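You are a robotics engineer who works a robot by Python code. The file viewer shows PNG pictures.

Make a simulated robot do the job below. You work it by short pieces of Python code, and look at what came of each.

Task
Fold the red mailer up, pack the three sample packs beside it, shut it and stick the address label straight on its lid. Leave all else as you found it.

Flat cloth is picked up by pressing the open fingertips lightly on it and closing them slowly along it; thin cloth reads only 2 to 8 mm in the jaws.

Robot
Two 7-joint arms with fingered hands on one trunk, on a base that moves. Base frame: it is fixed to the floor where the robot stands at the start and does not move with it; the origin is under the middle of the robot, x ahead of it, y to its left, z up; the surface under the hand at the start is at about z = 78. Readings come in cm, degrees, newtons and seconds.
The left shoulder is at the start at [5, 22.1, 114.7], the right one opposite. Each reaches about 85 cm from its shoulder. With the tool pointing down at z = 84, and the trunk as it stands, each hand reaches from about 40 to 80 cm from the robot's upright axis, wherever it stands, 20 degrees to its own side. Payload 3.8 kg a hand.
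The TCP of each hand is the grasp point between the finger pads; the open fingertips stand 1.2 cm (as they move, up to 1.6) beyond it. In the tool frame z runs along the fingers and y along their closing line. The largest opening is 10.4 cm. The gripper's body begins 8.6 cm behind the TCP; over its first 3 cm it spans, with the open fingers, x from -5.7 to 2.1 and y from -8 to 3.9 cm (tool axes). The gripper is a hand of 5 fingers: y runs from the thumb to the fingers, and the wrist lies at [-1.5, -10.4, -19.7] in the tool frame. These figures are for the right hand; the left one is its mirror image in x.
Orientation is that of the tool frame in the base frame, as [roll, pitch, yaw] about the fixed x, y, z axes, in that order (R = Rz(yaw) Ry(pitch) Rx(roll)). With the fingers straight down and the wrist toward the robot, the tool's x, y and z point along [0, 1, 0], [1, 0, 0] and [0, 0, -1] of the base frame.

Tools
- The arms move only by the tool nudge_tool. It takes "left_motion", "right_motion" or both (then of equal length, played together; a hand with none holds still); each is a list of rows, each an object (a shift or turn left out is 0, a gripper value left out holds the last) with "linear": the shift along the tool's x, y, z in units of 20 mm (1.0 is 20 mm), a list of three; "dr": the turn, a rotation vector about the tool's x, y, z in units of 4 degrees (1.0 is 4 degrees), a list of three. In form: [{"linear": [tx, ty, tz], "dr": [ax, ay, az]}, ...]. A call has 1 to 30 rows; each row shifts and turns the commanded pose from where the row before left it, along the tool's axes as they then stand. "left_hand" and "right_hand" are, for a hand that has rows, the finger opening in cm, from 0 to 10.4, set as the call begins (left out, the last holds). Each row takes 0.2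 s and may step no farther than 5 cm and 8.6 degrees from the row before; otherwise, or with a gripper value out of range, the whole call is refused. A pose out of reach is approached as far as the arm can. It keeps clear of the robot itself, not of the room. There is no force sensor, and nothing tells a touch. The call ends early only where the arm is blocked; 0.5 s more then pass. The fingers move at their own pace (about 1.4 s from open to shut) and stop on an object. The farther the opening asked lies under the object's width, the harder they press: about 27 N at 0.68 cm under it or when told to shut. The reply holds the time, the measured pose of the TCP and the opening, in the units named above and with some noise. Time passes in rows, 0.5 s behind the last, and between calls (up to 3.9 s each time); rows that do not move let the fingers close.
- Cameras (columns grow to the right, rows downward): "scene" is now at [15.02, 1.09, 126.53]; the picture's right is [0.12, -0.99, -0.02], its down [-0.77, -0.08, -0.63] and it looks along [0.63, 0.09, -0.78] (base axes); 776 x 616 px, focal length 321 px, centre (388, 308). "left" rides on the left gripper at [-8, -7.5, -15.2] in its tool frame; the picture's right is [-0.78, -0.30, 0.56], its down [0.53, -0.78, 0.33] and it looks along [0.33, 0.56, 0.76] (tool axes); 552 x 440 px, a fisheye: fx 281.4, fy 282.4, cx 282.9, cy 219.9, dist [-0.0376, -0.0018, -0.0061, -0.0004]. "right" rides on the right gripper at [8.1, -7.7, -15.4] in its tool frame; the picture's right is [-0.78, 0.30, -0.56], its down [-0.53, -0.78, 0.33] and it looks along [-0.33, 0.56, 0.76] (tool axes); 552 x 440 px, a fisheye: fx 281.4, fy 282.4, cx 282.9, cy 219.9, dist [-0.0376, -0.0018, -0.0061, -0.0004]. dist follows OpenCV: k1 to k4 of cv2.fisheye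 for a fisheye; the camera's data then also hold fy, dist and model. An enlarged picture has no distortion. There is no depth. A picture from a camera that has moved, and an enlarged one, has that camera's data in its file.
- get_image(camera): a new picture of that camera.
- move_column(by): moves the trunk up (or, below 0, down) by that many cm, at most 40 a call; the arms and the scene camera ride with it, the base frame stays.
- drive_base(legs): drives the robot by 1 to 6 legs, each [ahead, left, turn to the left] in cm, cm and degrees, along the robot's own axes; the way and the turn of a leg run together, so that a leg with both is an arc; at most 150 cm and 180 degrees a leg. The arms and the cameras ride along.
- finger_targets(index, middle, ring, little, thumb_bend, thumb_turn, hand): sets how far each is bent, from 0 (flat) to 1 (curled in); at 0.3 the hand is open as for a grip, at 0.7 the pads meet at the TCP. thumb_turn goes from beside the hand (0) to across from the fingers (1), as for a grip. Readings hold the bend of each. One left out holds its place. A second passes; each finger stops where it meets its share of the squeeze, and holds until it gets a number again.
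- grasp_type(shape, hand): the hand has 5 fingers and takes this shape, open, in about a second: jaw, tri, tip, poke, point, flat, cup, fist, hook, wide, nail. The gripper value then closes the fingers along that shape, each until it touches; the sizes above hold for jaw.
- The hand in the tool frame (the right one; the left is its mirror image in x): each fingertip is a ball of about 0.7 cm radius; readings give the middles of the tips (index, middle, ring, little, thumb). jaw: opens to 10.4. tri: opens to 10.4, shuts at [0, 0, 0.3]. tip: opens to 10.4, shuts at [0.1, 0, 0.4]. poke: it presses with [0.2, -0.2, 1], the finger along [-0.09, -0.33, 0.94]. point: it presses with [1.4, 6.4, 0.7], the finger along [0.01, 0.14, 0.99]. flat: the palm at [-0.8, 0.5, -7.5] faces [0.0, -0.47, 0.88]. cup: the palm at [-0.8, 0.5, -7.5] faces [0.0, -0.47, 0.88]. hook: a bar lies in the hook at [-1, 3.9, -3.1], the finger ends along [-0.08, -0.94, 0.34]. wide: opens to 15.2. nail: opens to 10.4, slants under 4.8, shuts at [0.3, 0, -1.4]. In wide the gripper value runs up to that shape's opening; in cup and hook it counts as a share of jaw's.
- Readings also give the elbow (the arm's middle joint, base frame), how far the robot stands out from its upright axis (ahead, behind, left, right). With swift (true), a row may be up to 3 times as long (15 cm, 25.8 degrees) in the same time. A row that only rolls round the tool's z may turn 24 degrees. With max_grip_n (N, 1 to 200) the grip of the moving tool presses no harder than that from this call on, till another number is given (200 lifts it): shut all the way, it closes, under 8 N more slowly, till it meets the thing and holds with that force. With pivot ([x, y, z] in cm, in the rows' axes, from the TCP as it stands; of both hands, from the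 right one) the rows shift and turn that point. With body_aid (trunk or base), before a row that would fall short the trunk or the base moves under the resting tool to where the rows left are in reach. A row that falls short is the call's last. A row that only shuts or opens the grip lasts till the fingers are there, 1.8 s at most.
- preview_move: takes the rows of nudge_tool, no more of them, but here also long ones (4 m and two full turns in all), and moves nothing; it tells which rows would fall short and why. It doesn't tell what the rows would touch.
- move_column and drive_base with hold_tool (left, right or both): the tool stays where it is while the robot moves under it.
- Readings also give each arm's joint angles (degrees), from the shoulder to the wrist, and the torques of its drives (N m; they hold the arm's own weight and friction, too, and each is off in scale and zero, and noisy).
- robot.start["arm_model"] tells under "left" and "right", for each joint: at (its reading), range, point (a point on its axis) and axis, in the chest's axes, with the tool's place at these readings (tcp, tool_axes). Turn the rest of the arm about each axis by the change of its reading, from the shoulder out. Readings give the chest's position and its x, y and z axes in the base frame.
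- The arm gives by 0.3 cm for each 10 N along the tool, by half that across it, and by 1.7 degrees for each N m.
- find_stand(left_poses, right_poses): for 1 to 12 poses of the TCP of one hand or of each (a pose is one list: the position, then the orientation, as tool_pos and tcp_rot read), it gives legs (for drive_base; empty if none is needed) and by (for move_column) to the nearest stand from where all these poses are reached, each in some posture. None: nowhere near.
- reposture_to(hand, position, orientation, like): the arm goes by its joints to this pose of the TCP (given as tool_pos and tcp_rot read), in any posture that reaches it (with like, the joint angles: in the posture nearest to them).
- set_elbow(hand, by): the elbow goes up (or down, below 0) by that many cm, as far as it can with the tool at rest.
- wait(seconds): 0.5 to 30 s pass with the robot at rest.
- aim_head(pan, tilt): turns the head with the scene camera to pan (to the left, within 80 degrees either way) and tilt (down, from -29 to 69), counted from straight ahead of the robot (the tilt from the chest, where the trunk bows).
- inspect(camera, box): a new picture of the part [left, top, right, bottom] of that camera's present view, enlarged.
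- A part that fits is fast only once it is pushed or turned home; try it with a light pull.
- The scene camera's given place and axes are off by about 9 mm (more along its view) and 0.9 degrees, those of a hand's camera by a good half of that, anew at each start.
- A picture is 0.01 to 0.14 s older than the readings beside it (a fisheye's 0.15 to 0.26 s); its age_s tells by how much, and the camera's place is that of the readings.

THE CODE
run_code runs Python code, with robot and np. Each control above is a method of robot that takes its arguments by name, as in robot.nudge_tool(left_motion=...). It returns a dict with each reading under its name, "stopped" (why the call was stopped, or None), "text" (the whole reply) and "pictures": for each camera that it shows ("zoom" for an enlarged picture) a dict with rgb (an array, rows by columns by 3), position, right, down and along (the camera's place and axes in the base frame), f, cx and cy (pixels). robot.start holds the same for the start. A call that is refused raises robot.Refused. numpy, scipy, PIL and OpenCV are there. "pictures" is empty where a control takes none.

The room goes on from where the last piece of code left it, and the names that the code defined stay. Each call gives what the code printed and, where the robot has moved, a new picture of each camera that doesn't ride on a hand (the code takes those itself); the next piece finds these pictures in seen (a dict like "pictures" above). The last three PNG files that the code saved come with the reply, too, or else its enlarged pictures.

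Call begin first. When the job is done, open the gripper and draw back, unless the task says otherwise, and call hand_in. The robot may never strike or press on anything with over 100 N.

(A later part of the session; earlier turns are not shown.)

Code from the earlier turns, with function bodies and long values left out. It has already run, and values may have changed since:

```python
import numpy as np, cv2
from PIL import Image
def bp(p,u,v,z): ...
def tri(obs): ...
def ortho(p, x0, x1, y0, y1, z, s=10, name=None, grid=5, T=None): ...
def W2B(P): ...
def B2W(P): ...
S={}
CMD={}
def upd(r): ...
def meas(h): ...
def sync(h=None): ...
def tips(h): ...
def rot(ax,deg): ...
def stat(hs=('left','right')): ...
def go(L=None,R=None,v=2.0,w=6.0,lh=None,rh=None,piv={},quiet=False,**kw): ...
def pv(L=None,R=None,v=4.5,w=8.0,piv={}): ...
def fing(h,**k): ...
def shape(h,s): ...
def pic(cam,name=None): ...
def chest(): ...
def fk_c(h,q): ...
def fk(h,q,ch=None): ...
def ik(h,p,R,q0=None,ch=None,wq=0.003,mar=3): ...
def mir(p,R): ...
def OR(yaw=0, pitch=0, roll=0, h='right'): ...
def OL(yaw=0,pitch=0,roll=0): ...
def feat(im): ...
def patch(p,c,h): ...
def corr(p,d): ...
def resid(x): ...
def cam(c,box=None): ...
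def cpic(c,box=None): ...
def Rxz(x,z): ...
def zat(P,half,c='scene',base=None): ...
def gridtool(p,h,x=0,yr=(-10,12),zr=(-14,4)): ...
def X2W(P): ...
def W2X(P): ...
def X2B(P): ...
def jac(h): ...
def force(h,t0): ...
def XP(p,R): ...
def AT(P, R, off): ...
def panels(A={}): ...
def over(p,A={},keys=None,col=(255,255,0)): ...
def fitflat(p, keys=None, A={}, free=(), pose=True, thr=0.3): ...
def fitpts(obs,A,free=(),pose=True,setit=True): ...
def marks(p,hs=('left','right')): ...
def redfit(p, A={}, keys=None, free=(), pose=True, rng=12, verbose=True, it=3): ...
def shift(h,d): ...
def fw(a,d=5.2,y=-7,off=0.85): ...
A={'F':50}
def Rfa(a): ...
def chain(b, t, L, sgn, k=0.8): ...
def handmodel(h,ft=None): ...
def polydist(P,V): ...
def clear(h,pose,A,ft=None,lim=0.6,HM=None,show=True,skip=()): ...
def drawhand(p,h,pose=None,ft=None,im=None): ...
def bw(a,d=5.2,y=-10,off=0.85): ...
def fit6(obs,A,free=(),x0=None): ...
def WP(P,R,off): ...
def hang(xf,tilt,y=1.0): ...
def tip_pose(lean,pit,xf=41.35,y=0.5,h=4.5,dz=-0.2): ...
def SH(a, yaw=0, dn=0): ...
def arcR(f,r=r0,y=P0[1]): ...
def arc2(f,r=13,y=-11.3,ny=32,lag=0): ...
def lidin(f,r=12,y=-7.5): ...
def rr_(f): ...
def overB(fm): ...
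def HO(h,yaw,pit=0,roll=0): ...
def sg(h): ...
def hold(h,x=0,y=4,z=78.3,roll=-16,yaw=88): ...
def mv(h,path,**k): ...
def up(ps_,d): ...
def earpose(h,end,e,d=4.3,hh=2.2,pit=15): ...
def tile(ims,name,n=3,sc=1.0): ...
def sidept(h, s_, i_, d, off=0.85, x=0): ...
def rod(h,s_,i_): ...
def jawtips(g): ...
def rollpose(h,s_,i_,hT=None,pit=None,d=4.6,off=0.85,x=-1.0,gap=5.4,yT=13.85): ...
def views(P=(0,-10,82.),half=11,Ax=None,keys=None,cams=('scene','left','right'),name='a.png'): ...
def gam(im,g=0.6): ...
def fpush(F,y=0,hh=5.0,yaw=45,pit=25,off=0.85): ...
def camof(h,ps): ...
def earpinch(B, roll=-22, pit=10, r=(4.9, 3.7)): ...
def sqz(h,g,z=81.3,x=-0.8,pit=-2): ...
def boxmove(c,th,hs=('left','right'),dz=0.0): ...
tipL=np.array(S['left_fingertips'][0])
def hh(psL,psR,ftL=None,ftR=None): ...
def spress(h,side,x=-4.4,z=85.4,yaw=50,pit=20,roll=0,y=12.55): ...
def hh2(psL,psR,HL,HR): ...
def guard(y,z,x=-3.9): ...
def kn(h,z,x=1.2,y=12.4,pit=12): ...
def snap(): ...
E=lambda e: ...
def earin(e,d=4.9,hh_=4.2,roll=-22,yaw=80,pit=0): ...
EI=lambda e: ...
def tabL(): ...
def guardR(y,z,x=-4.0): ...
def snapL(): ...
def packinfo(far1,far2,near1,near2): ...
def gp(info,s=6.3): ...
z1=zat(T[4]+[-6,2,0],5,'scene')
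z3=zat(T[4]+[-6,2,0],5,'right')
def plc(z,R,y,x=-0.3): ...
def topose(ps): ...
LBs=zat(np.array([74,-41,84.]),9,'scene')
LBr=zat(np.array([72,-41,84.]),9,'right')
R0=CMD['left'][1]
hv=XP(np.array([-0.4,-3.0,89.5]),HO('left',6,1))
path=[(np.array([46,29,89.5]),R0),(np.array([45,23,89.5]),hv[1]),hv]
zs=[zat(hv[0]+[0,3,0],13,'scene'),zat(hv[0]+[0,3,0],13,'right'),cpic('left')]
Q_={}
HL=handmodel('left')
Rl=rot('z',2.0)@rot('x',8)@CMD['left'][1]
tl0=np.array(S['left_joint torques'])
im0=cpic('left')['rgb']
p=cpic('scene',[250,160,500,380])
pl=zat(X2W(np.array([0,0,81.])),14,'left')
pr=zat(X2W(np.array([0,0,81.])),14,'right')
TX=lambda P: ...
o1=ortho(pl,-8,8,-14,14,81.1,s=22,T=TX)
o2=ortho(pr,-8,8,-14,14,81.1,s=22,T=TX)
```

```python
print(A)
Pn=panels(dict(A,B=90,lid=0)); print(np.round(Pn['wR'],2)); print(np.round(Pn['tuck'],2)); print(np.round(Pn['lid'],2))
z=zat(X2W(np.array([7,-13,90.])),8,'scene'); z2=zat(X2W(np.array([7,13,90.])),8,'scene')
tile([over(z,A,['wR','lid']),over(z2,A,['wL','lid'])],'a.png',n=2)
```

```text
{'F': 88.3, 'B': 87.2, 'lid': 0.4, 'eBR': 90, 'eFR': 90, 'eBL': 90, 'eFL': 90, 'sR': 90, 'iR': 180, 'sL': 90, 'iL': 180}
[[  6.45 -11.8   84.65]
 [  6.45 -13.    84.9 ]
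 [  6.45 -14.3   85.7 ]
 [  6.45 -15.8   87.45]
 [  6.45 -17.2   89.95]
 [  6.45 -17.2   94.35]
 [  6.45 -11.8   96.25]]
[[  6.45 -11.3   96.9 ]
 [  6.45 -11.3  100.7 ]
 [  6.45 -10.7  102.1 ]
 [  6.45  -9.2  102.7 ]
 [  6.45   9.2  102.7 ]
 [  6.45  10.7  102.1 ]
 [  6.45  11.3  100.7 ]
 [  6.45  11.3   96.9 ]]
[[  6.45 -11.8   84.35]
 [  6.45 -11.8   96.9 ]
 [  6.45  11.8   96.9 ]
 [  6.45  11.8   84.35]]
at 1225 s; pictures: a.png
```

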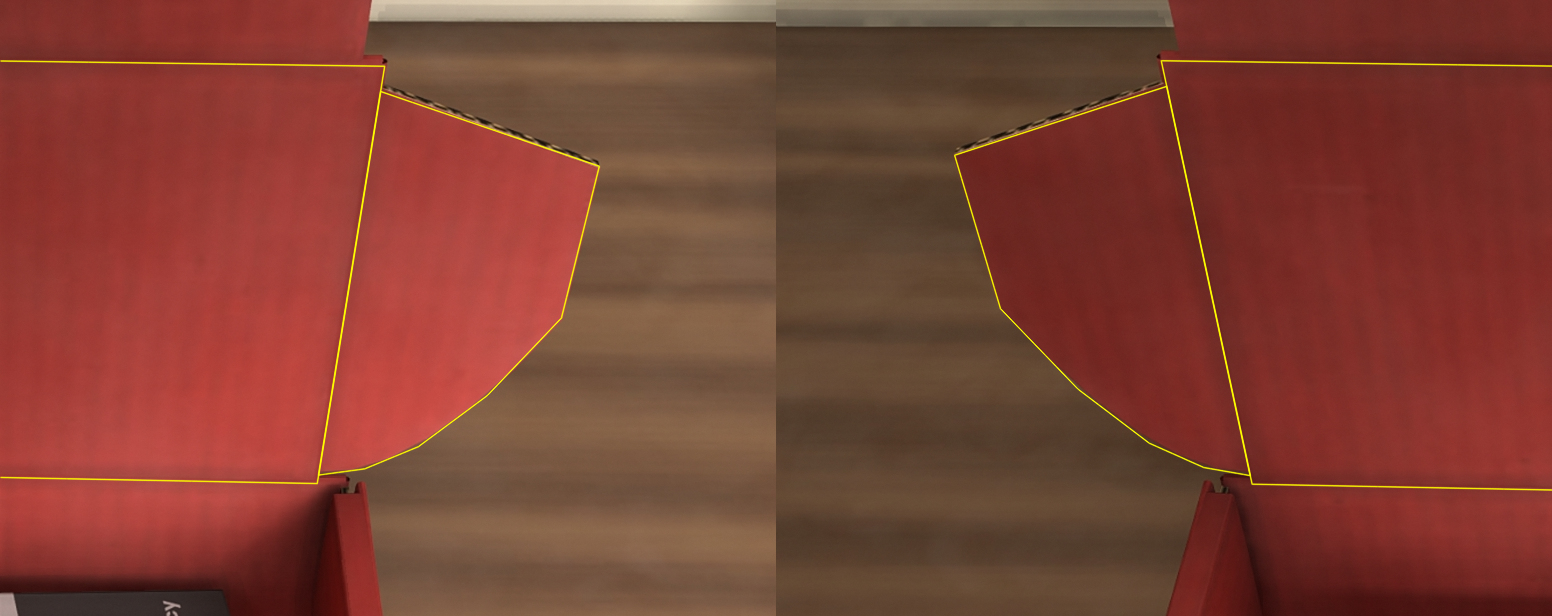

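```python
shape('right','point'); shape('left','jaw'); go(L=CMD['left'],lh=7.0,quiet=True); upd(robot.wait(seconds=1.5))
tipR=np.array(S['right_fingertips'][0]); HR=handmodel('right'); HL=handmodel('left')
def lidfr(lid,B=None):
    B=np.radians(A['B'] if B is None else B); o=np.array([6.45+6.35*np.cos(B),0,78+6.35*np.sin(B)]); a=B+np.radians(lid)
    return o,np.array([np.cos(a),0,np.sin(a)]),np.array([-np.sin(a),0,np.cos(a)])
def HS(h,a,dn=0,roll=0):
    # handshake: fingers at azimuth a (inward +), tilted down by dn; roll>0 turns the palm downward
    R=rot('z',a)@rot('y',dn)@np.array([[0,0,1],[0,-1,0],[1,0,0.]])@rot('z',-roll)
    return R if h=='right' else mir(np.zeros(3),R)[1]
print(HS('right',0,0,30).round(2), np.linalg.det(HS('right',0)))
def wingpt(h,th,lid=0,r=4.0,s=7.5,off=0.85):
    o,u,n=lidfr(lid); sy=sg(h); t=np.radians(th); ey=np.array([0,sy,0.])
    uw=ey*np.cos(t)+n*np.sin(t); nw=n*np.cos(t)-ey*np.sin(t)
    return o+u*s+11.8*ey+uw*r-nw*off
def wingpose(h,th,lid=0,r=4.0,off=0.85,dn=15,roll=0):
    a=np.interp(th,[0,45,90,130],[85,62,40,28])
    return AT(wingpt(h,th,lid,r,off=off),HS(h,a,dn,roll),tipR if h=='right' else tipL)
hpL=XP(np.array([1.0,3.5,82.2]),HO('left',88,0,-8)); print(clear('left',hpL,A,lim=2.5,HM=HL,show=False))
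for th,ld,off in[(0,0,3),(0,0,.85),(15,8,.85),(30,8,.85),(60,6,.85),(90,0,.85),(110,-3,.85),(125,-6,.85)]:
    ps=wingpose('right',th,ld,off=off); q,e,_=ik('right',*ps); print(th,np.round(q),round(e,2),clear('right',ps,dict(A,lid=ld,wR=th),lim=1.0,HM=HR,show=False),hh2(hpL,ps,HL,HR))
```

```text
[[ 0.    0.    1.  ]
 [ 0.5  -0.87  0.  ]
 [ 0.87  0.5   0.  ]] 1.0
{'B': ('little3', 0.7), 'lid': ('little3', 0.8)}
0 [ 45.  65. -57. 100. 160. -14. -16.] 0.0 {'wR': ('thumb3', 0.1)} ('ring1', 'index3', 14.75)
0 [ 39.  68. -53. 105. 161. -12. -17.] 0.0 {'wR': ('index2', -0.2)} ('ring1', 'index3', 14.04)
15 [ 26.  69. -42. 115. 161.   1. -19.] 0.0 {'wR': ('index3', 0.0)} ('middle1', 'index3', 13.51)
30 [ 18.  67. -38. 122. 159.  14. -20.] 0.0 {'wR': ('index3', 0.0)} ('middle1', 'index3', 13.05)
60 [ 17.  57. -42. 129. 153.  41. -23.] 0.0 {'wR': ('index3', 0.0)} ('middle1', 'thumb2', 11.6)
90 [ 15.  35. -43. 128. 144.  60. -34.] 0.01 {'wR': ('index3', 0.0)} ('middle1', 'thumb2', 8.86)
110 [ 14.  23. -43. 123. 136.  65. -38.] 0.0 {'wR': ('index3', 0.0)} ('middle1', 'thumb2', 7.07)
125 [ 17.  17. -45. 119. 132.  70. -37.] 0.01 {'wR': ('index3', 0.0)} ('index1', 'middle2', 5.38)
at 1230 s; pictures: scene
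```

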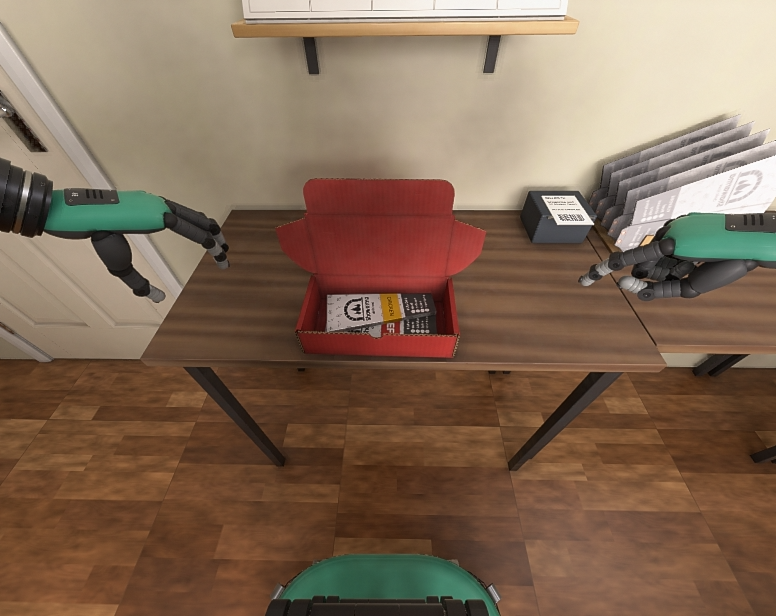

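```python
def holdp(h,x=0.6,y=3.5,roll=-7,z=80.8):
    R=HO(h,88,0,roll); y=y*sg(h); k='L' if h=='left' else 'R'
    print(clear(h,XP([x,y,82.2],R),A,lim=1.0,show=False))
    go(**{k:[XP([x-1,y,92],R),XP([x,y,83.3],R)]},v=2,w=7,quiet=True); t=np.array(S[h+'_joint torques'])
    go(**{k:XP([x,y,z],R)},v=0.6,quiet=True); print('hold',np.round(force(h,t),1),np.round(W2X(tips(h)),1).tolist())
holdp('left')
WR=lambda th,ld=0,off=0.85,r=4.0: wingpose('right',th,ld,r=r,off=off,roll=20)
pa=up(WR(0,0,1.7),[-1,-6,1]); pb=WR(0,0,1.7)
for q in (pa,pb): print(clear('right',q,A,lim=1.0,HM=HR,show=False))
go(R=[up(pa,[-6,-3,2]),pa,pb],v=2,w=7)
z1=zat(X2W(np.array([6,-14,91.])),8,'scene'); z2=zat(X2W(np.array([6,-14,91.])),8,'right'); z3=zat(X2W(np.array([6,-14,91.])),8,'left')
tile([z['rgb'] for z in (z1,z2,z3)],'a.png',n=3)
```

```text
{}
hold [ 0.2 -0.  16.2] [[0.3, -1.0, 81.7], [2.0, -1.1, 81.9], [3.6, -1.0, 82.6], [4.9, -0.9, 83.9], [0.6, 7.5, 81.8]]
{}
{'wR': ('index2', 0.6)}
Traceback (most recent call last):
  File "code200", line 10, in <module>
    go(R=[up(pa,[-6,-3,2]),pa,pb],v=2,w=7)
    ~~^^^^^^^^^^^^^^^^^^^^^^^^^^^^^^^^^^^^
RuntimeError: preview: right hand would fall short: row 6, 7, 8, 9, 10, 11, 12, 13, 14 (row 6: joint 5 at its end (1 is at the shoulder); short by 1.0 cm and 7.0 degrees; another posture of the arm reaches the last pose; with body_aid the robot looks for a place from which the rows are in reach)
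right fingertips at the last pose, as now bent (base frame): [[51.9, 8.2, 91.8], [44.0, 4.5, 88.8], [43.8, 3.6, 87.5], [43.9, 2.7, 86.6], [47.9, 7.0, 91.8]]
at 1235 s; pictures: scene
```

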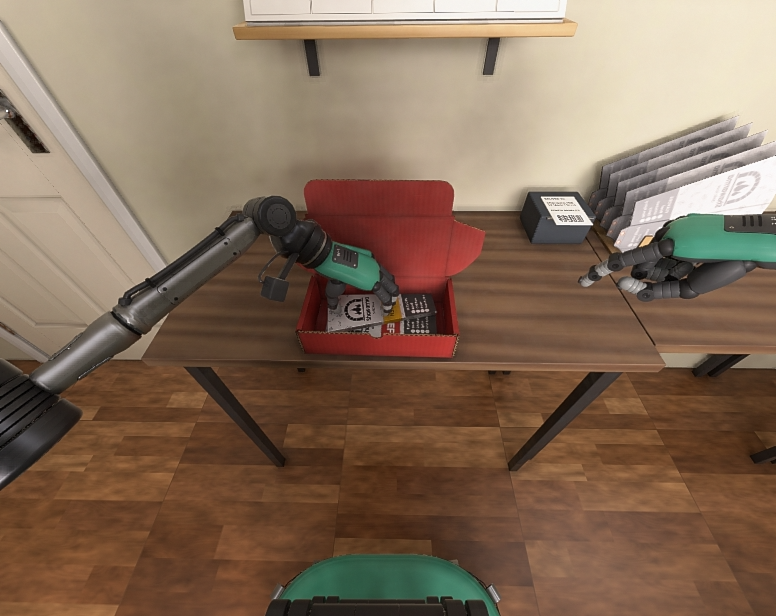

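```python
stat(['right'])
seq=[pa,pb]+[WR(t) for t in (20,45,70,95,120)]
def chainik(h,seq,q0):
    out=[]
    for ps in seq:
        q,e,J=ik(h,*ps,q0=q0,mar=6); out.append((np.round(q).astype(int).tolist(),round(e,2),np.round(J[3]).tolist())); q0=q
    return out
for q0 in ([30,40,-30,100,140,0,-20],[10,20,0,100,120,20,-60],[10,20,0,100,-40,-20,100],[40,60,-60,100,-20,10,160]):
    print(q0); 
    for o in chainik('right',seq,q0)[::2]: print('   ',o)
```

```text
right p [ 36.12 -32.11  95.98] err [ 0.12 -0.11 -0.02] angerr 0.4 gap 9.59 q [44.5, 102.4, -41.9, 116.0, 134.5, -46.9, -55.5]
[30, 40, -30, 100, 140, 0, -20]
    ([18, 50, -18, 87, 148, -40, -34], np.float64(0.0), [4.0, -44.0, 95.0])
    ([9, 46, -19, 104, 143, -16, -35], np.float64(0.0), [1.0, -43.0, 93.0])
    ([-2, 32, -22, 121, 132, 20, -44], np.float64(0.0), [-4.0, -37.0, 88.0])
    ([-1, 10, -31, 116, 110, 40, -45], np.float64(0.0), [-4.0, -26.0, 85.0])
[10, 20, 0, 100, 120, 20, -60]
    ([16, 45, -11, 87, 138, -43, -28], np.float64(0.0), [4.0, -42.0, 93.0])
    ([7, 42, -15, 104, 131, -18, -26], np.float64(0.0), [1.0, -41.0, 92.0])
    ([0, 36, -25, 121, 129, 23, -37], np.float64(0.0), [-3.0, -38.0, 89.0])
    ([2, 14, -35, 116, 112, 45, -43], np.float64(0.0), [-2.0, -28.0, 85.0])
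[10, 20, 0, 100, -40, -20, 100]
    ([19, 52, -19, 87, -30, 39, 145], np.float64(0.0), [4.0, -44.0, 96.0])
    ([9, 47, -20, 104, -34, 16, 143], np.float64(0.0), [2.0, -43.0, 93.0])
    ([-3, 31, -21, 121, -46, -20, 134], np.float64(0.0), [-4.0, -36.0, 88.0])
    ([-1, 8, -30, 116, -71, -39, 134], np.float64(0.0), [-4.0, -25.0, 85.0])
[40, 60, -60, 100, -20, 10, 160]
    ([27, 60, -35, 87, -9, 36, 131], np.float64(0.0), [6.0, -47.0, 99.0])
    ([13, 52, -26, 104, -12, 14, 124], np.float64(0.0), [2.0, -44.0, 95.0])
    ([-6, 22, -16, 121, -32, -15, 113], np.float64(0.0), [-6.0, -33.0, 87.0])
    ([-10, -9, -20, 116, -75, -22, 123], np.float64(0.0), [-8.0, -16.0, 86.0])
at 1235 s; pictures: none, as the robot has not moved
```

```python
print(S['right_elbow']); r=upd(robot.set_elbow(hand='right',by=-18)); print(r['stopped'],S['right_elbow'],S['right_joint angles'])
pv(R=[up(pa,[-6,-3,2]),pa,pb]+seq[2:])
```

```text
[-13.11, -8.32, 118.44]
None [-12.99, -7.9, 107.08] [162.7, 105.6, -145.8, 116.1, 110.3, -65.4, -41.5]
right hand would fall short: row 6, 7, 8, 9, 10, 11, 12, 13, 14, 18, 19, 20, 21, 22, 23 (row 6: joint 3, 5 at its end (1 is at the shoulder); short by 0.6 cm and 4.0 degrees; another posture of the arm reaches the last pose; with body_aid the robot looks for a place from which the rows are in reach)
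at 1238 s; pictures: scene
```

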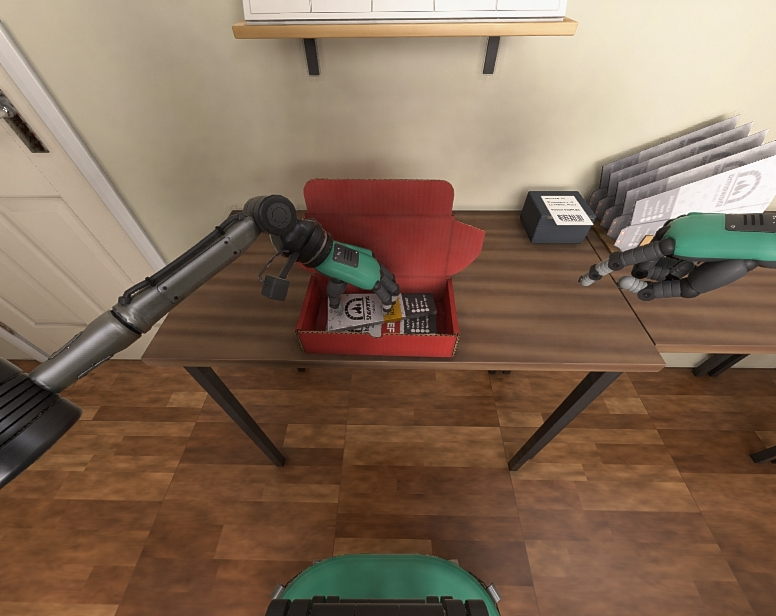

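```python
def repost(h,ps,q0,do=True):
    q,e,_=ik(h,*ps,q0=q0,mar=6); qa=np.array(S[h+'_joint angles']); HM=handmodel(h); worst={}
    for t in np.linspace(0,1,15):
        P,R,J=fk(h,qa+(q-qa)*t); c=clear(h,(P,R),A,lim=4,HM=HM,show=False)
        for k,v in c.items(): 
            if k not in worst or v[1]<worst[k][1]: worst[k]=v
        if not do: print(np.round(P),np.round(J[3]))
    print(np.round(q),round(e,2),worst)
    if do and not [v for v in worst.values() if v[1]<2.5]:
        tp=topose(ps); r=upd(robot.reposture_to(hand=h,position=tp[:3],orientation=tp[3:],like=[float(x) for x in q])); print(r['stopped']); sync(h); stat([h])
pf=(np.array([36,-32,97.]),HS('right',65,15,30))
repost('right',pf,[10,45,-11,100,138,-30,-28],do=False)
```

```text
[ 36. -32.  96.] [ -2. -51. 107.]
[ 36. -33.  97.] [ -2. -51. 110.]
[ 37. -32.  98.] [ -1. -51. 112.]
[ 37. -29.  98.] [  1. -51. 114.]
[ 38. -25.  99.] [  4. -51. 114.]
[ 38. -21.  99.] [  6. -51. 114.]
[ 37. -16.  99.] [  8. -50. 112.]
[ 37. -12. 100.] [ 10. -49. 109.]
[ 36.  -9. 101.] [ 10. -48. 106.]
[ 36.  -8. 102.] [  9. -47. 102.]
[ 37.  -9. 103.] [  7. -46.  98.]
[ 38. -12. 103.] [  3. -45.  95.]
[ 39. -17. 102.] [ -1. -43.  93.]
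[ 38. -24. 100.] [ -7. -42.  93.]
[ 36. -32.  97.] [-12. -40.  94.]
[-26.  36.  34. 117. 135. -42. -27.] 0.0 {}
at 1238 s; pictures: none, as the robot has not moved
```

```python
r=upd(robot.set_elbow(hand='right',by=11)); print(r['stopped'],S['right_elbow'],S['right_joint angles'])
pf=(np.array([40,-33,97.]),HS('right',65,15,30))
repost('right',pf,[0,45,0,105,138,-35,-28],do=False)
```

```text
None [-13.38, -8.32, 117.5] [51.3, 101.2, -47.2, 116.1, 132.2, -48.3, -53.8]
[ 36. -32.  96.] [ -3. -51. 118.]
[ 37. -29.  96.] [ -1. -51. 116.]
[ 38. -26.  96.] [  1. -51. 115.]
[ 38. -24.  97.] [  2. -51. 113.]
[ 39. -22.  97.] [  2. -51. 111.]
[ 39. -20.  98.] [  3. -51. 109.]
[ 40. -19.  98.] [  3. -50. 107.]
[ 40. -19.  99.] [  3. -50. 104.]
[ 41. -19.  99.] [  2. -49. 102.]
[ 41. -20. 100.] [  1. -48. 100.]
[ 41. -21. 100.] [ -0. -47.  99.]
[ 41. -23. 100.] [ -2. -46.  97.]
[ 41. -26.  99.] [ -4. -45.  96.]
[ 41. -29.  98.] [ -6. -44.  95.]
[ 40. -33.  97.] [ -9. -43.  94.]
[-18.  42.  28. 110. 137. -39. -28.] 0.0 {}
at 1241 s; pictures: scene
```

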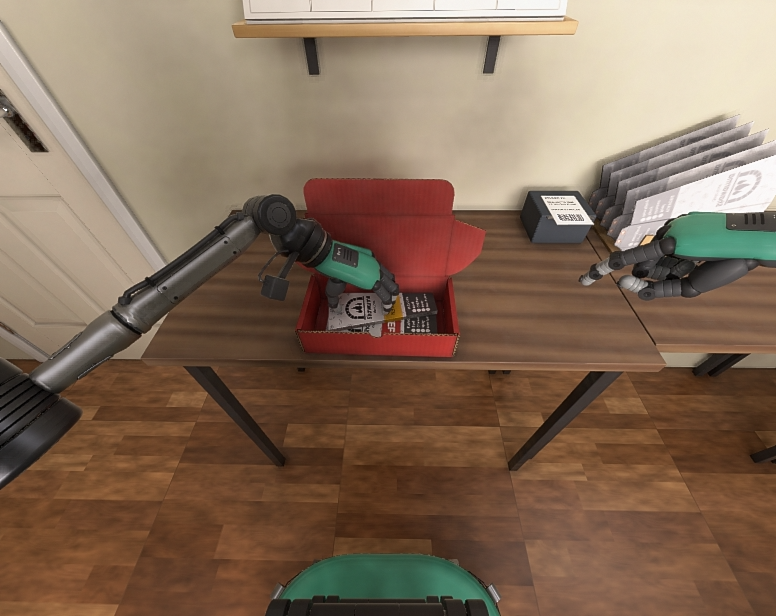

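```python
repost('right',pf,[0,45,0,105,138,-35,-28])
pv(R=[pa,pb]+seq[2:])
go(R=[pa,pb],v=1.5,w=6)
z1=zat(X2W(np.array([6,-14,91.])),8,'scene'); z2=zat(X2W(np.array([6,-14,91.])),8,'right'); z3=zat(X2W(np.array([6,-14,91.])),8,'left')
tile([z['rgb'] for z in (z1,z2,z3)],'a.png',n=3)
```

```text
[-18.  42.  28. 110. 137. -39. -28.] 0.0 {}
None
right p [ 40.07 -33.    97.06] err [0. 0. 0.] angerr 0.0 gap 9.59 q [-27.3, 53.5, 27.2, 110.2, 161.1, -33.3, -45.4]
every row is in reach
right p [ 49.46 -16.41  88.54] err [ 0.04 -0.16  0.04] angerr 0.1 gap 9.59 q [18.2, 38.8, -14.9, 89.7, 129.3, -37.4, -24.5]
at 1249 s; pictures: scene, a.png
```

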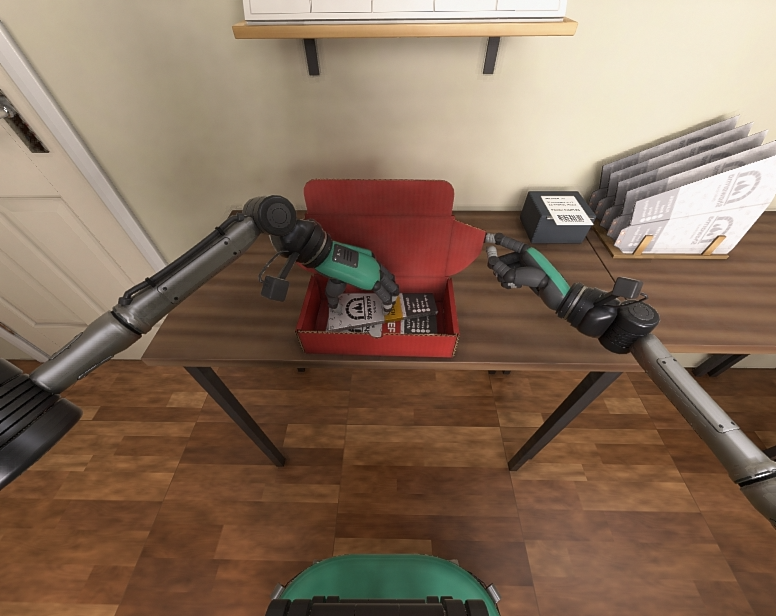

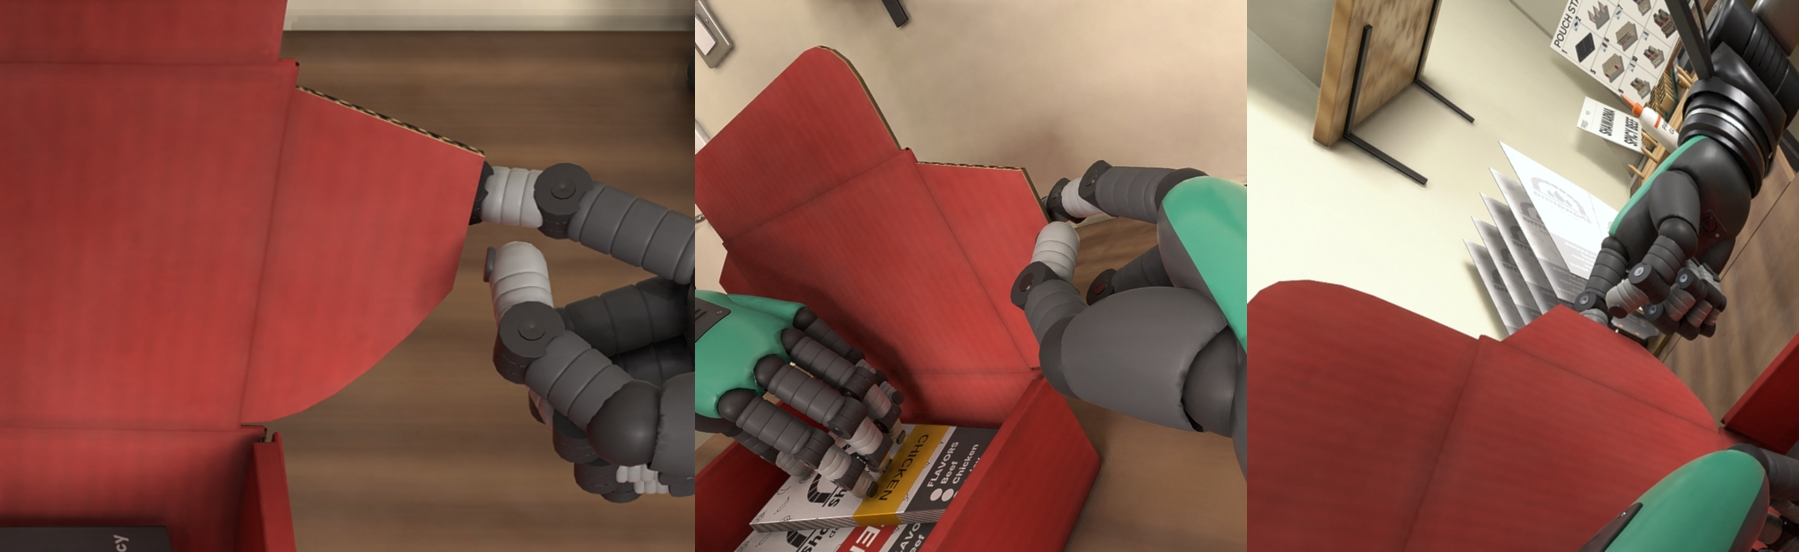

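```python
go(R=[WR(0,0),WR(10,5),WR(20,7),WR(32,8),WR(45,8),WR(60,7)],v=0.7,w=4)
def lidfit(keys,free,show=True,box=[250,150,500,380]):
    p=cpic('scene',box); redfit(p,A,keys,free=free,pose=False,rng=20); return p
A.update(lid=7,wR=60)
p=lidfit(['tuck','wR','lid'],('lid','wR'))
z2=zat(X2W(np.array([4,-13,91.])),8,'right')
tile([over(p,A,['lid','tuck','wR','F']),over(z2,A,['lid','wR'])],'a.png',n=2)
```

```text
right p [ 44.44 -12.14  88.26] err [-0.04 -0.16 -0.09] angerr 0.5 gap 0.02 q [-0.3, 43.6, -25.1, 120.6, 125.2, 19.7, -26.2]
n 56 med 0.72 c [46.67  0.03  0.  ] th -2.0 {'lid': 9.6, 'wR': 54.5}
at 1252 s; pictures: scene, a.png
```

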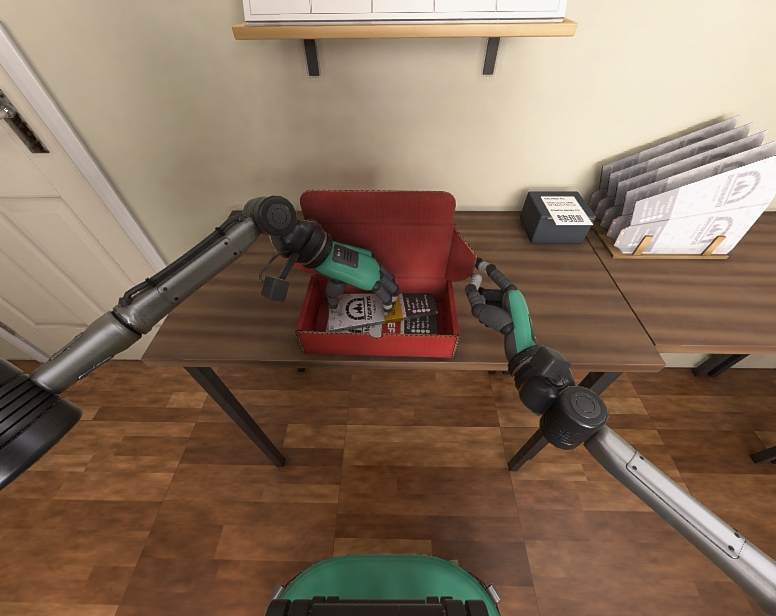

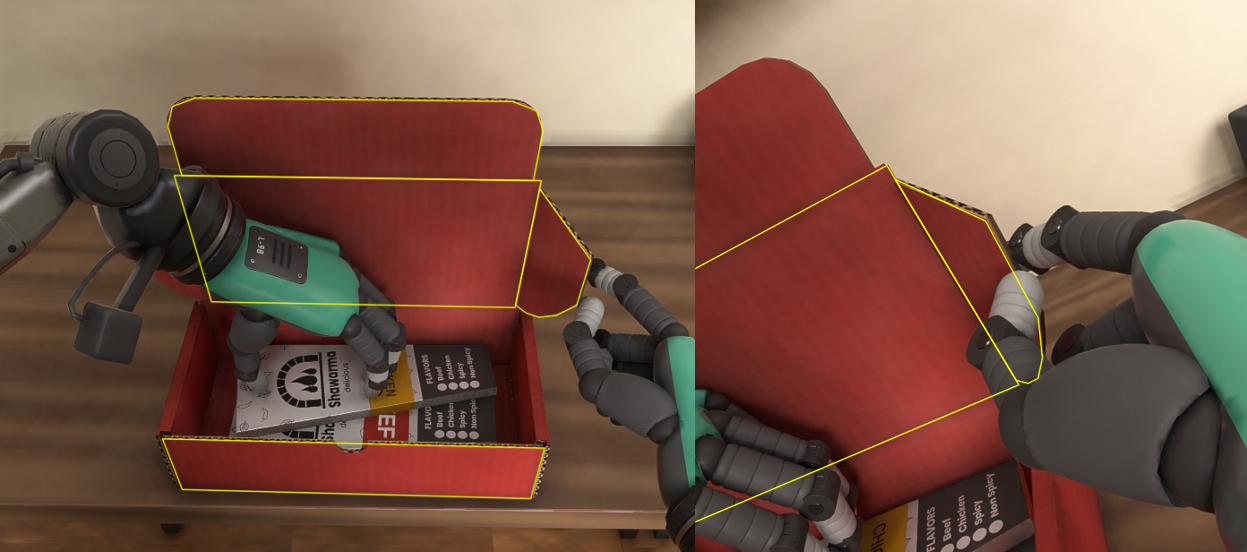

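```python
go(R=[WR(75,6),WR(90,3),WR(104,1),WR(116,-1)],v=0.6,w=4)
A.update(lid=0,wR=112)
p=cpic('scene',[250,150,500,380]); redfit(p,A,['tuck'],free=('lid',),pose=False,rng=20)
z1=zat(X2W(np.array([4,-11,91.])),7,'scene'); z2=zat(X2W(np.array([4,-11,91.])),8,'right'); z3=zat(X2W(np.array([4,-11,91.])),8,'left')
tile([over(z,A,['lid','wR']) for z in (z1,z2,z3)],'a.png',n=3)
```

```text
right p [46.09 -6.75 88.85] err [-0.01 -0.15  0.01] angerr 0.3 gap 9.62 q [5.2, 19.9, -37.5, 117.0, 115.1, 48.1, -40.9]
n 17 med 0.25 c [46.67  0.03  0.  ] th -2.0 {'lid': 1.9}
at 1255 s; pictures: scene, a.png
```

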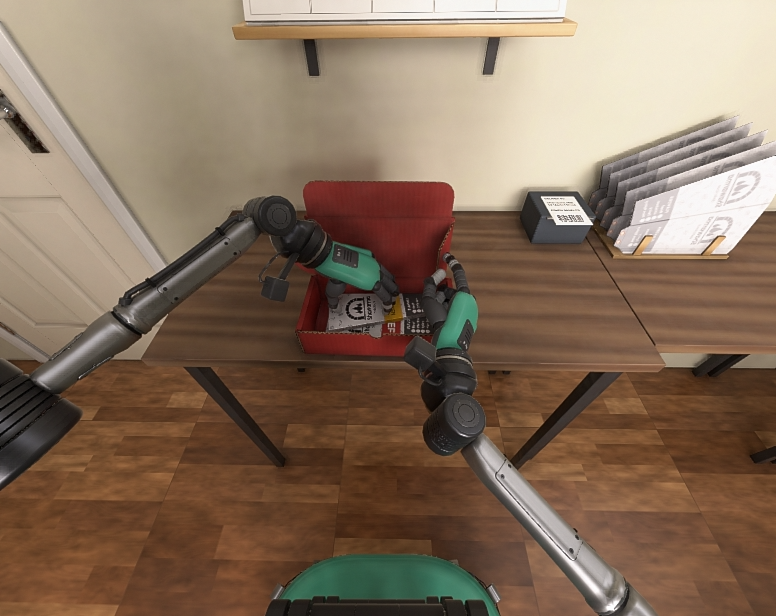

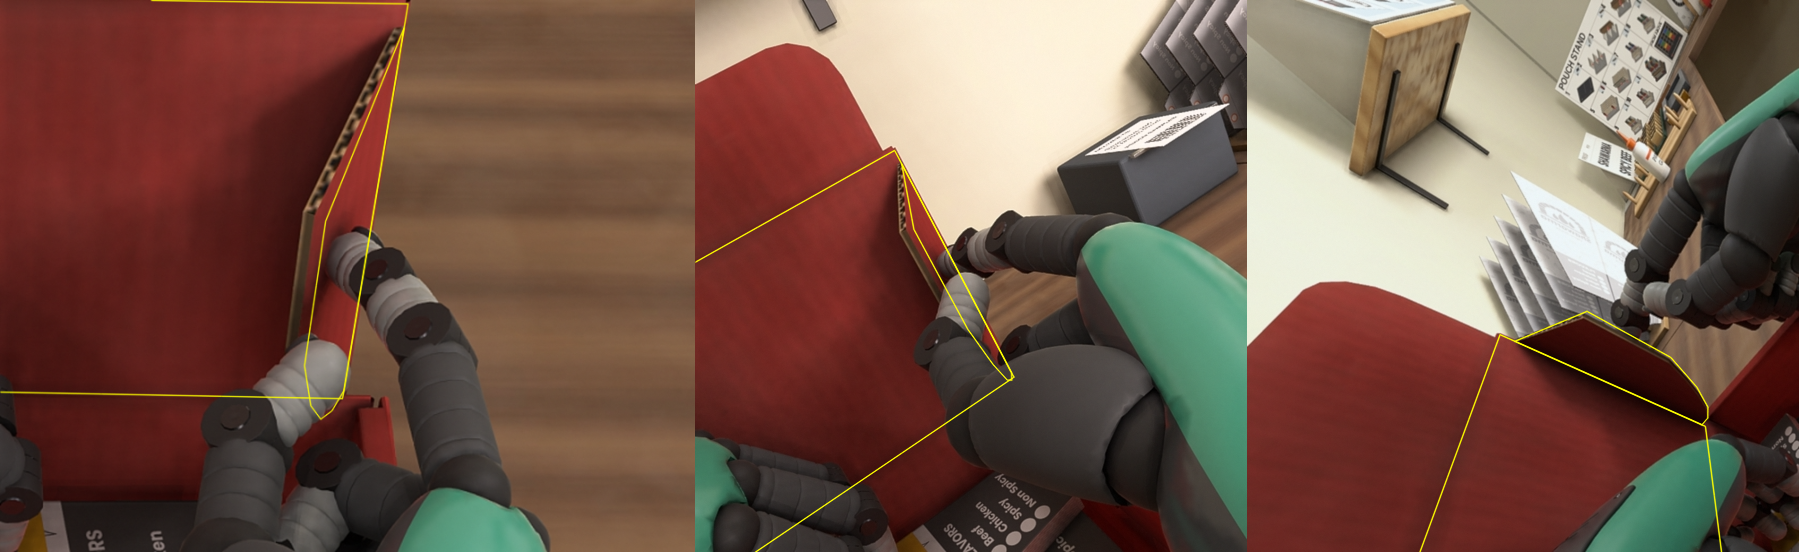

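```python
go(R=[WR(125,-1),WR(125,-1)],v=0.5,w=4,quiet=True)
go(R=[WR(105,0),WR(85,1),WR(68,1,off=1.3)],v=0.8,w=5,quiet=True)
A.update(wR=83)
p=cpic('scene',[250,150,500,380]); redfit(p,A,['tuck'],free=('lid',),pose=False,rng=20)
z1=zat(X2W(np.array([4,-12,91.])),6,'scene'); z2=zat(X2W(np.array([4,-12,91.])),7,'right'); z3=zat(X2W(np.array([4,-12,91.])),8,'left')
tile([over(z,A,['lid','wR']) for z in (z1,z2,z3)],'a.png',n=3)
```

```text
n 21 med 0.17 c [46.67  0.03  0.  ] th -2.0 {'lid': 2.4}
at 1258 s; pictures: scene, a.png
```

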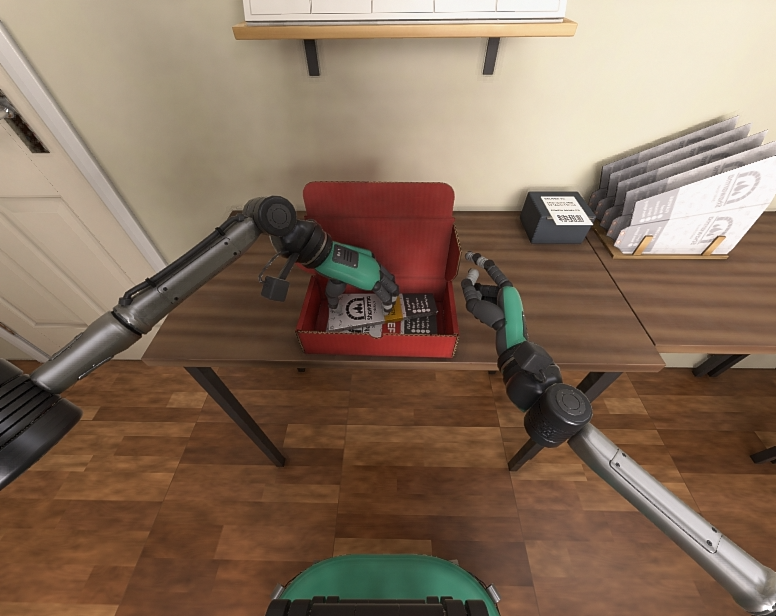

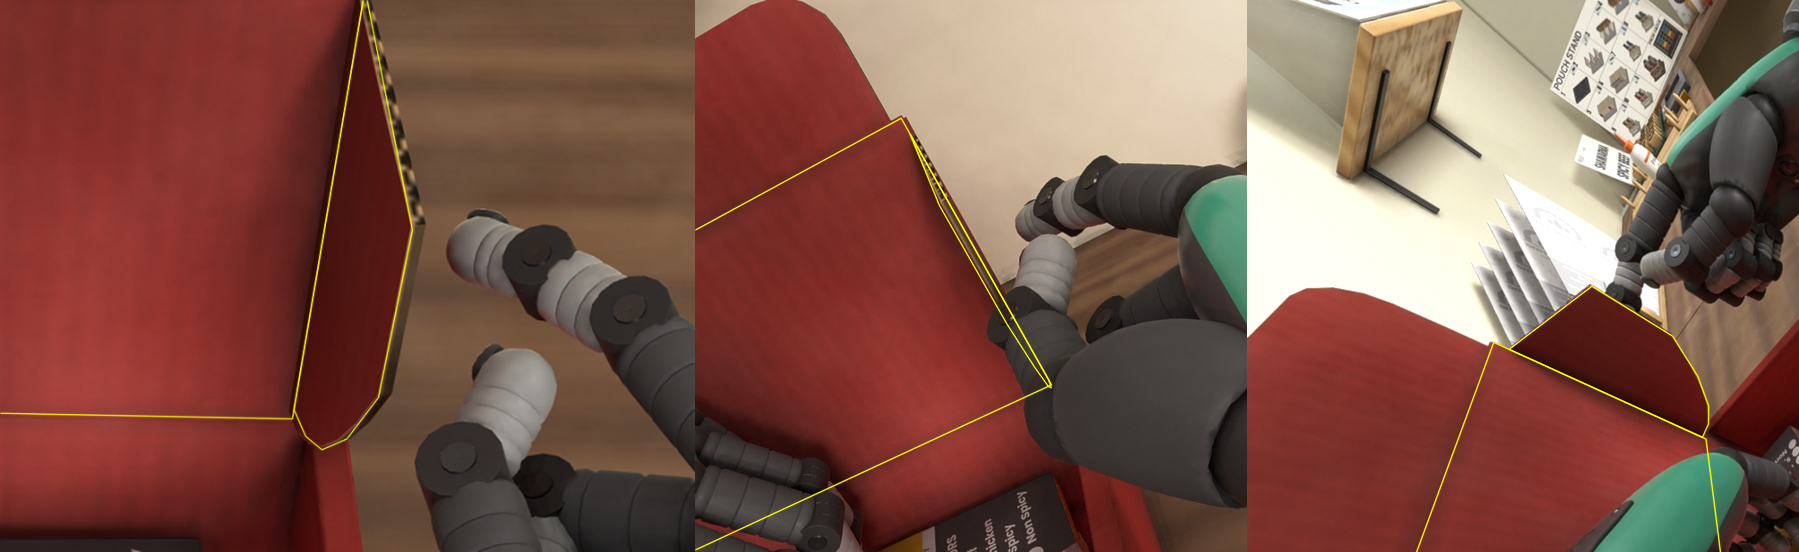

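```python
go(R=[WR(85,2),WR(100,1),WR(115,0),WR(130,-1),WR(130,-1)],v=0.7,w=5,quiet=True)
go(R=[WR(108,0),WR(88,1),WR(70,1,off=1.3)],v=0.8,w=5,quiet=True)
A.update(wR=86)
p=cpic('scene',[250,150,500,380]); redfit(p,A,['tuck'],free=('lid',),pose=False,rng=20)
z1=zat(X2W(np.array([4,-12,91.])),6,'scene')
go(R=[up(CMD['right'],[-4,-9,3])],v=2,quiet=True)
Image.fromarray(over(z1,A,['lid','wR'])).save('a.png')
```

```text
n 21 med 0.21 c [46.67  0.03  0.  ] th -2.0 {'lid': 2.7}
at 1265 s; pictures: scene, a.png
```

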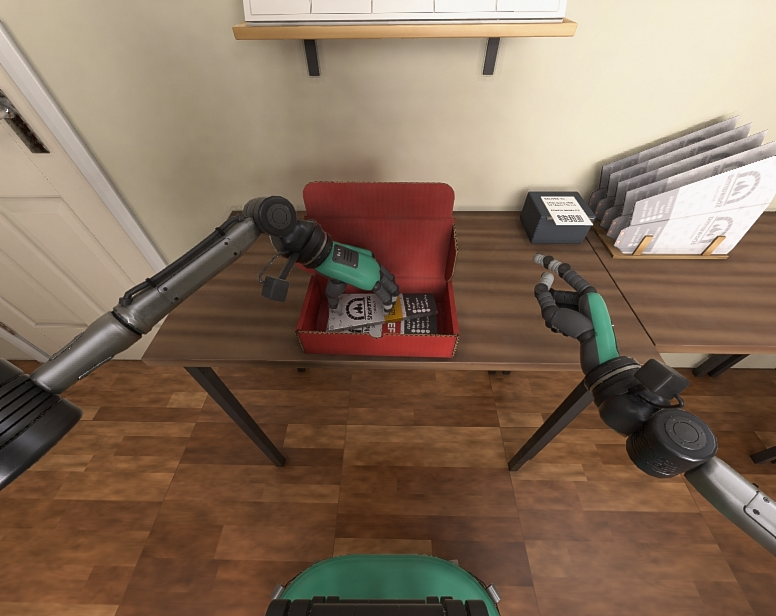

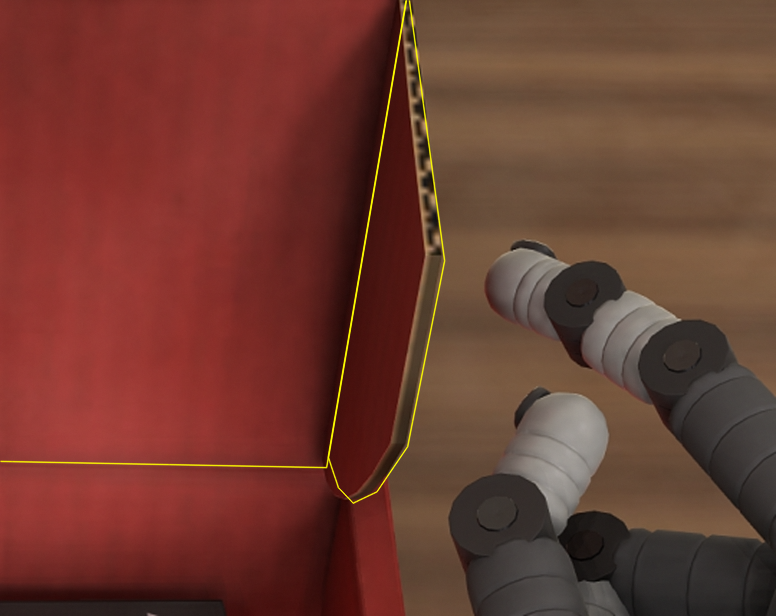

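```python
A.update(wR=87)
go(L=[up(CMD['left'],[0,0,2]),up(CMD['left'],[-3,1,11]),(np.array([38,29,96.]),HO('left',60,25))],v=2,quiet=True)
shape('right','jaw'); shape('left','point'); go(R=CMD['right'],rh=2.0,quiet=True); upd(robot.wait(seconds=1.5))
tipL=np.array(S['left_fingertips'][0]); HR=handmodel('right'); HL=handmodel('left')
WL=lambda th,ld=0,off=0.85,r=4.0: wingpose('left',th,ld,r=r,off=off,roll=20)
for yaw,pit,roll in[(45,0,0),(55,0,-8),(60,0,-12),(35,5,0),(65,0,-15)]:
    ps=XP(np.array([1.0,-2.0,82.2]),HO('right',yaw,pit,roll)); print(yaw,pit,roll,clear('right',ps,A,lim=2.5,HM=HR,show=False),[hh2(WL(t),ps,HL,HR) for t in (90,130)])
stat()
```

```text
45 0 0 {'B': ('little2', -0.0), 'lid': ('little1', -0.6), 'wR': ('flange', 2.4)} [('thumb2', 'index1', 8.94), ('camera', 'camera', 2.94)]
55 0 -8 {'B': ('little3', 0.3), 'lid': ('little1', -0.1)} [('thumb2', 'index1', 7.62), ('camera', 'camera', 2.22)]
60 0 -12 {'B': ('little3', 0.5), 'lid': ('little2', 0.3)} [('thumb2', 'index1', 7.15), ('camera', 'camera', 2.34)]
35 5 0 {'B': ('little2', 0.5), 'lid': ('ring1', 0.0)} [('camera', 'camera', 7.63), ('camera', 'camera', 1.43)]
65 0 -15 {'B': ('little3', 0.7), 'lid': ('little2', 0.5)} [('thumb2', 'index1', 6.91), ('thumb2', 'index1', 2.96)]
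left p [38.03 28.76 96.13] err [ 0.03 -0.24  0.13] angerr 0.2 gap 0.0 q [-9.7, 67.9, 24.4, 113.0, 120.1, -60.4, -55.1]
right p [ 41.31 -20.53  91.48] err [ 0.08 -0.08 -0.21] angerr 0.5 gap 1.83 q [-21.2, 51.1, -3.3, 130.1, 122.8, 18.6, -16.4]
at 1277 s; pictures: scene
```

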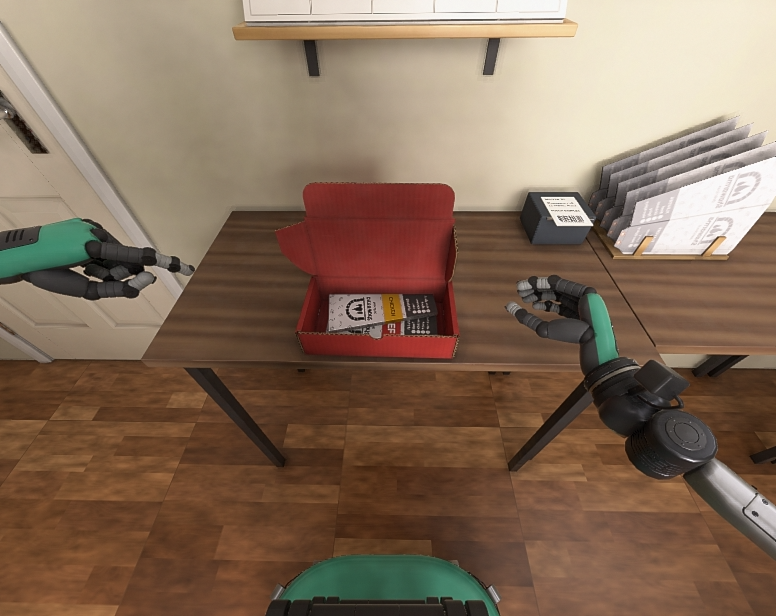

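```python
Rh=HO('right',72,-2,-14); hp=XP(np.array([0.5,-2.5,82.2]),Rh)
print(clear('right',hp,A,lim=2.5,HM=HR,show=False),[hh2(WL(t),hp,HL,HR) for t in (90,130)])
pth=[(np.array([38,-22,96.]),HO('right',62,25,-10)),XP(np.array([-3,-3,93.]),Rh),up(hp,[0,0,1.1])]
for q in pth: print(clear('right',q,A,lim=1.5,HM=HR,show=False))
go(R=pth,v=2,w=7); t=np.array(S['right_joint torques'])
go(R=up(hp,[0,0,-1.4]),v=0.6,quiet=True); print(np.round(force('right',t),1),np.round(W2X(tips('right')),1).tolist())
paL=up(WL(0,2.7,1.7),[-1,6,1]); pbL=WL(0,2.7,1.7)
seqL=[WL(0,3),WL(10,7),WL(20,9),WL(32,10),WL(45,10),WL(60,9),WL(75,7),WL(90,4),WL(104,2),WL(116,0),WL(129,-1)]
pv(L=[up(paL,[-6,3,2]),paL,pbL]+seqL)
```

```text
{'B': ('little3', 1.1), 'lid': ('little2', 1.1)} [('thumb2', 'index1', 7.26), ('thumb2', 'index1', 3.27)]
{}
{}
{'B': ('little3', 1.4), 'lid': ('little2', 1.1)}
right p [47.03 -2.47 83.2 ] err [-0.05  0.01 -0.1 ] angerr 0.4 gap 1.83 q [55.8, 29.9, -54.5, 99.2, 53.6, -66.9, -21.4]
[ 1.4  1.6 22.8] [[0.5, -0.8, 81.9], [2.2, -1.0, 82.1], [3.7, -1.3, 82.9], [4.8, -1.5, 84.4], [0.0, -3.9, 81.9]]
every row is in reach
at 1285 s; pictures: scene
```

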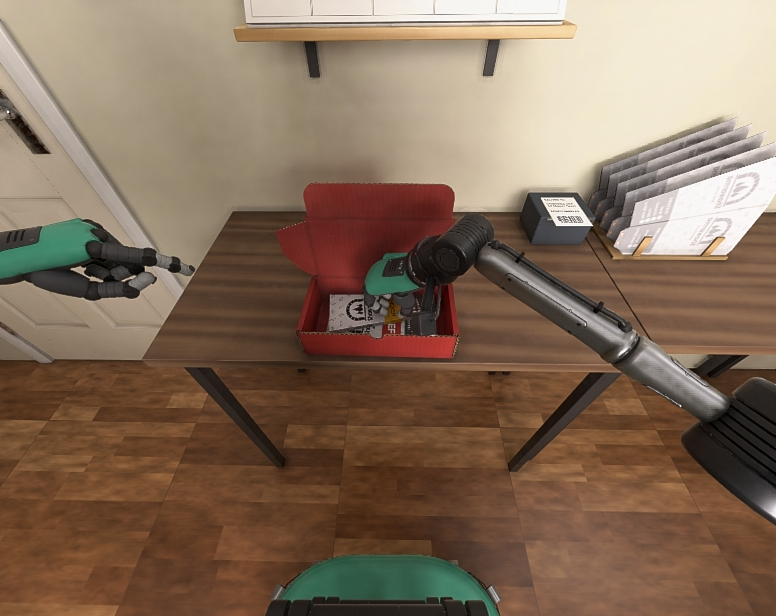

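```python
go(L=[up(paL,[-6,3,2]),paL,pbL],v=1.6,w=6,quiet=True)
go(L=seqL[:6],v=0.7,w=4)
A.update(lid=11,wL=55)
p=lidfit(['tuck','wL','lid'],('lid','wL'))
z2=zat(X2W(np.array([4,13,91.])),8,'left')
tile([over(p,A,['lid','tuck','wL','F']),over(z2,A,['lid','wL'])],'a.png',n=2)
```

```text
left p [45.01 12.24 88.18] err [0.01 0.04 0.07] angerr 0.8 gap 0.0 q [-0.5, 42.6, -22.0, 117.8, 121.0, 12.6, -21.5]
n 49 med 0.61 c [46.67  0.03  0.  ] th -2.0 {'lid': 11.9, 'wL': 51.7}
at 1294 s; pictures: scene, a.png
```

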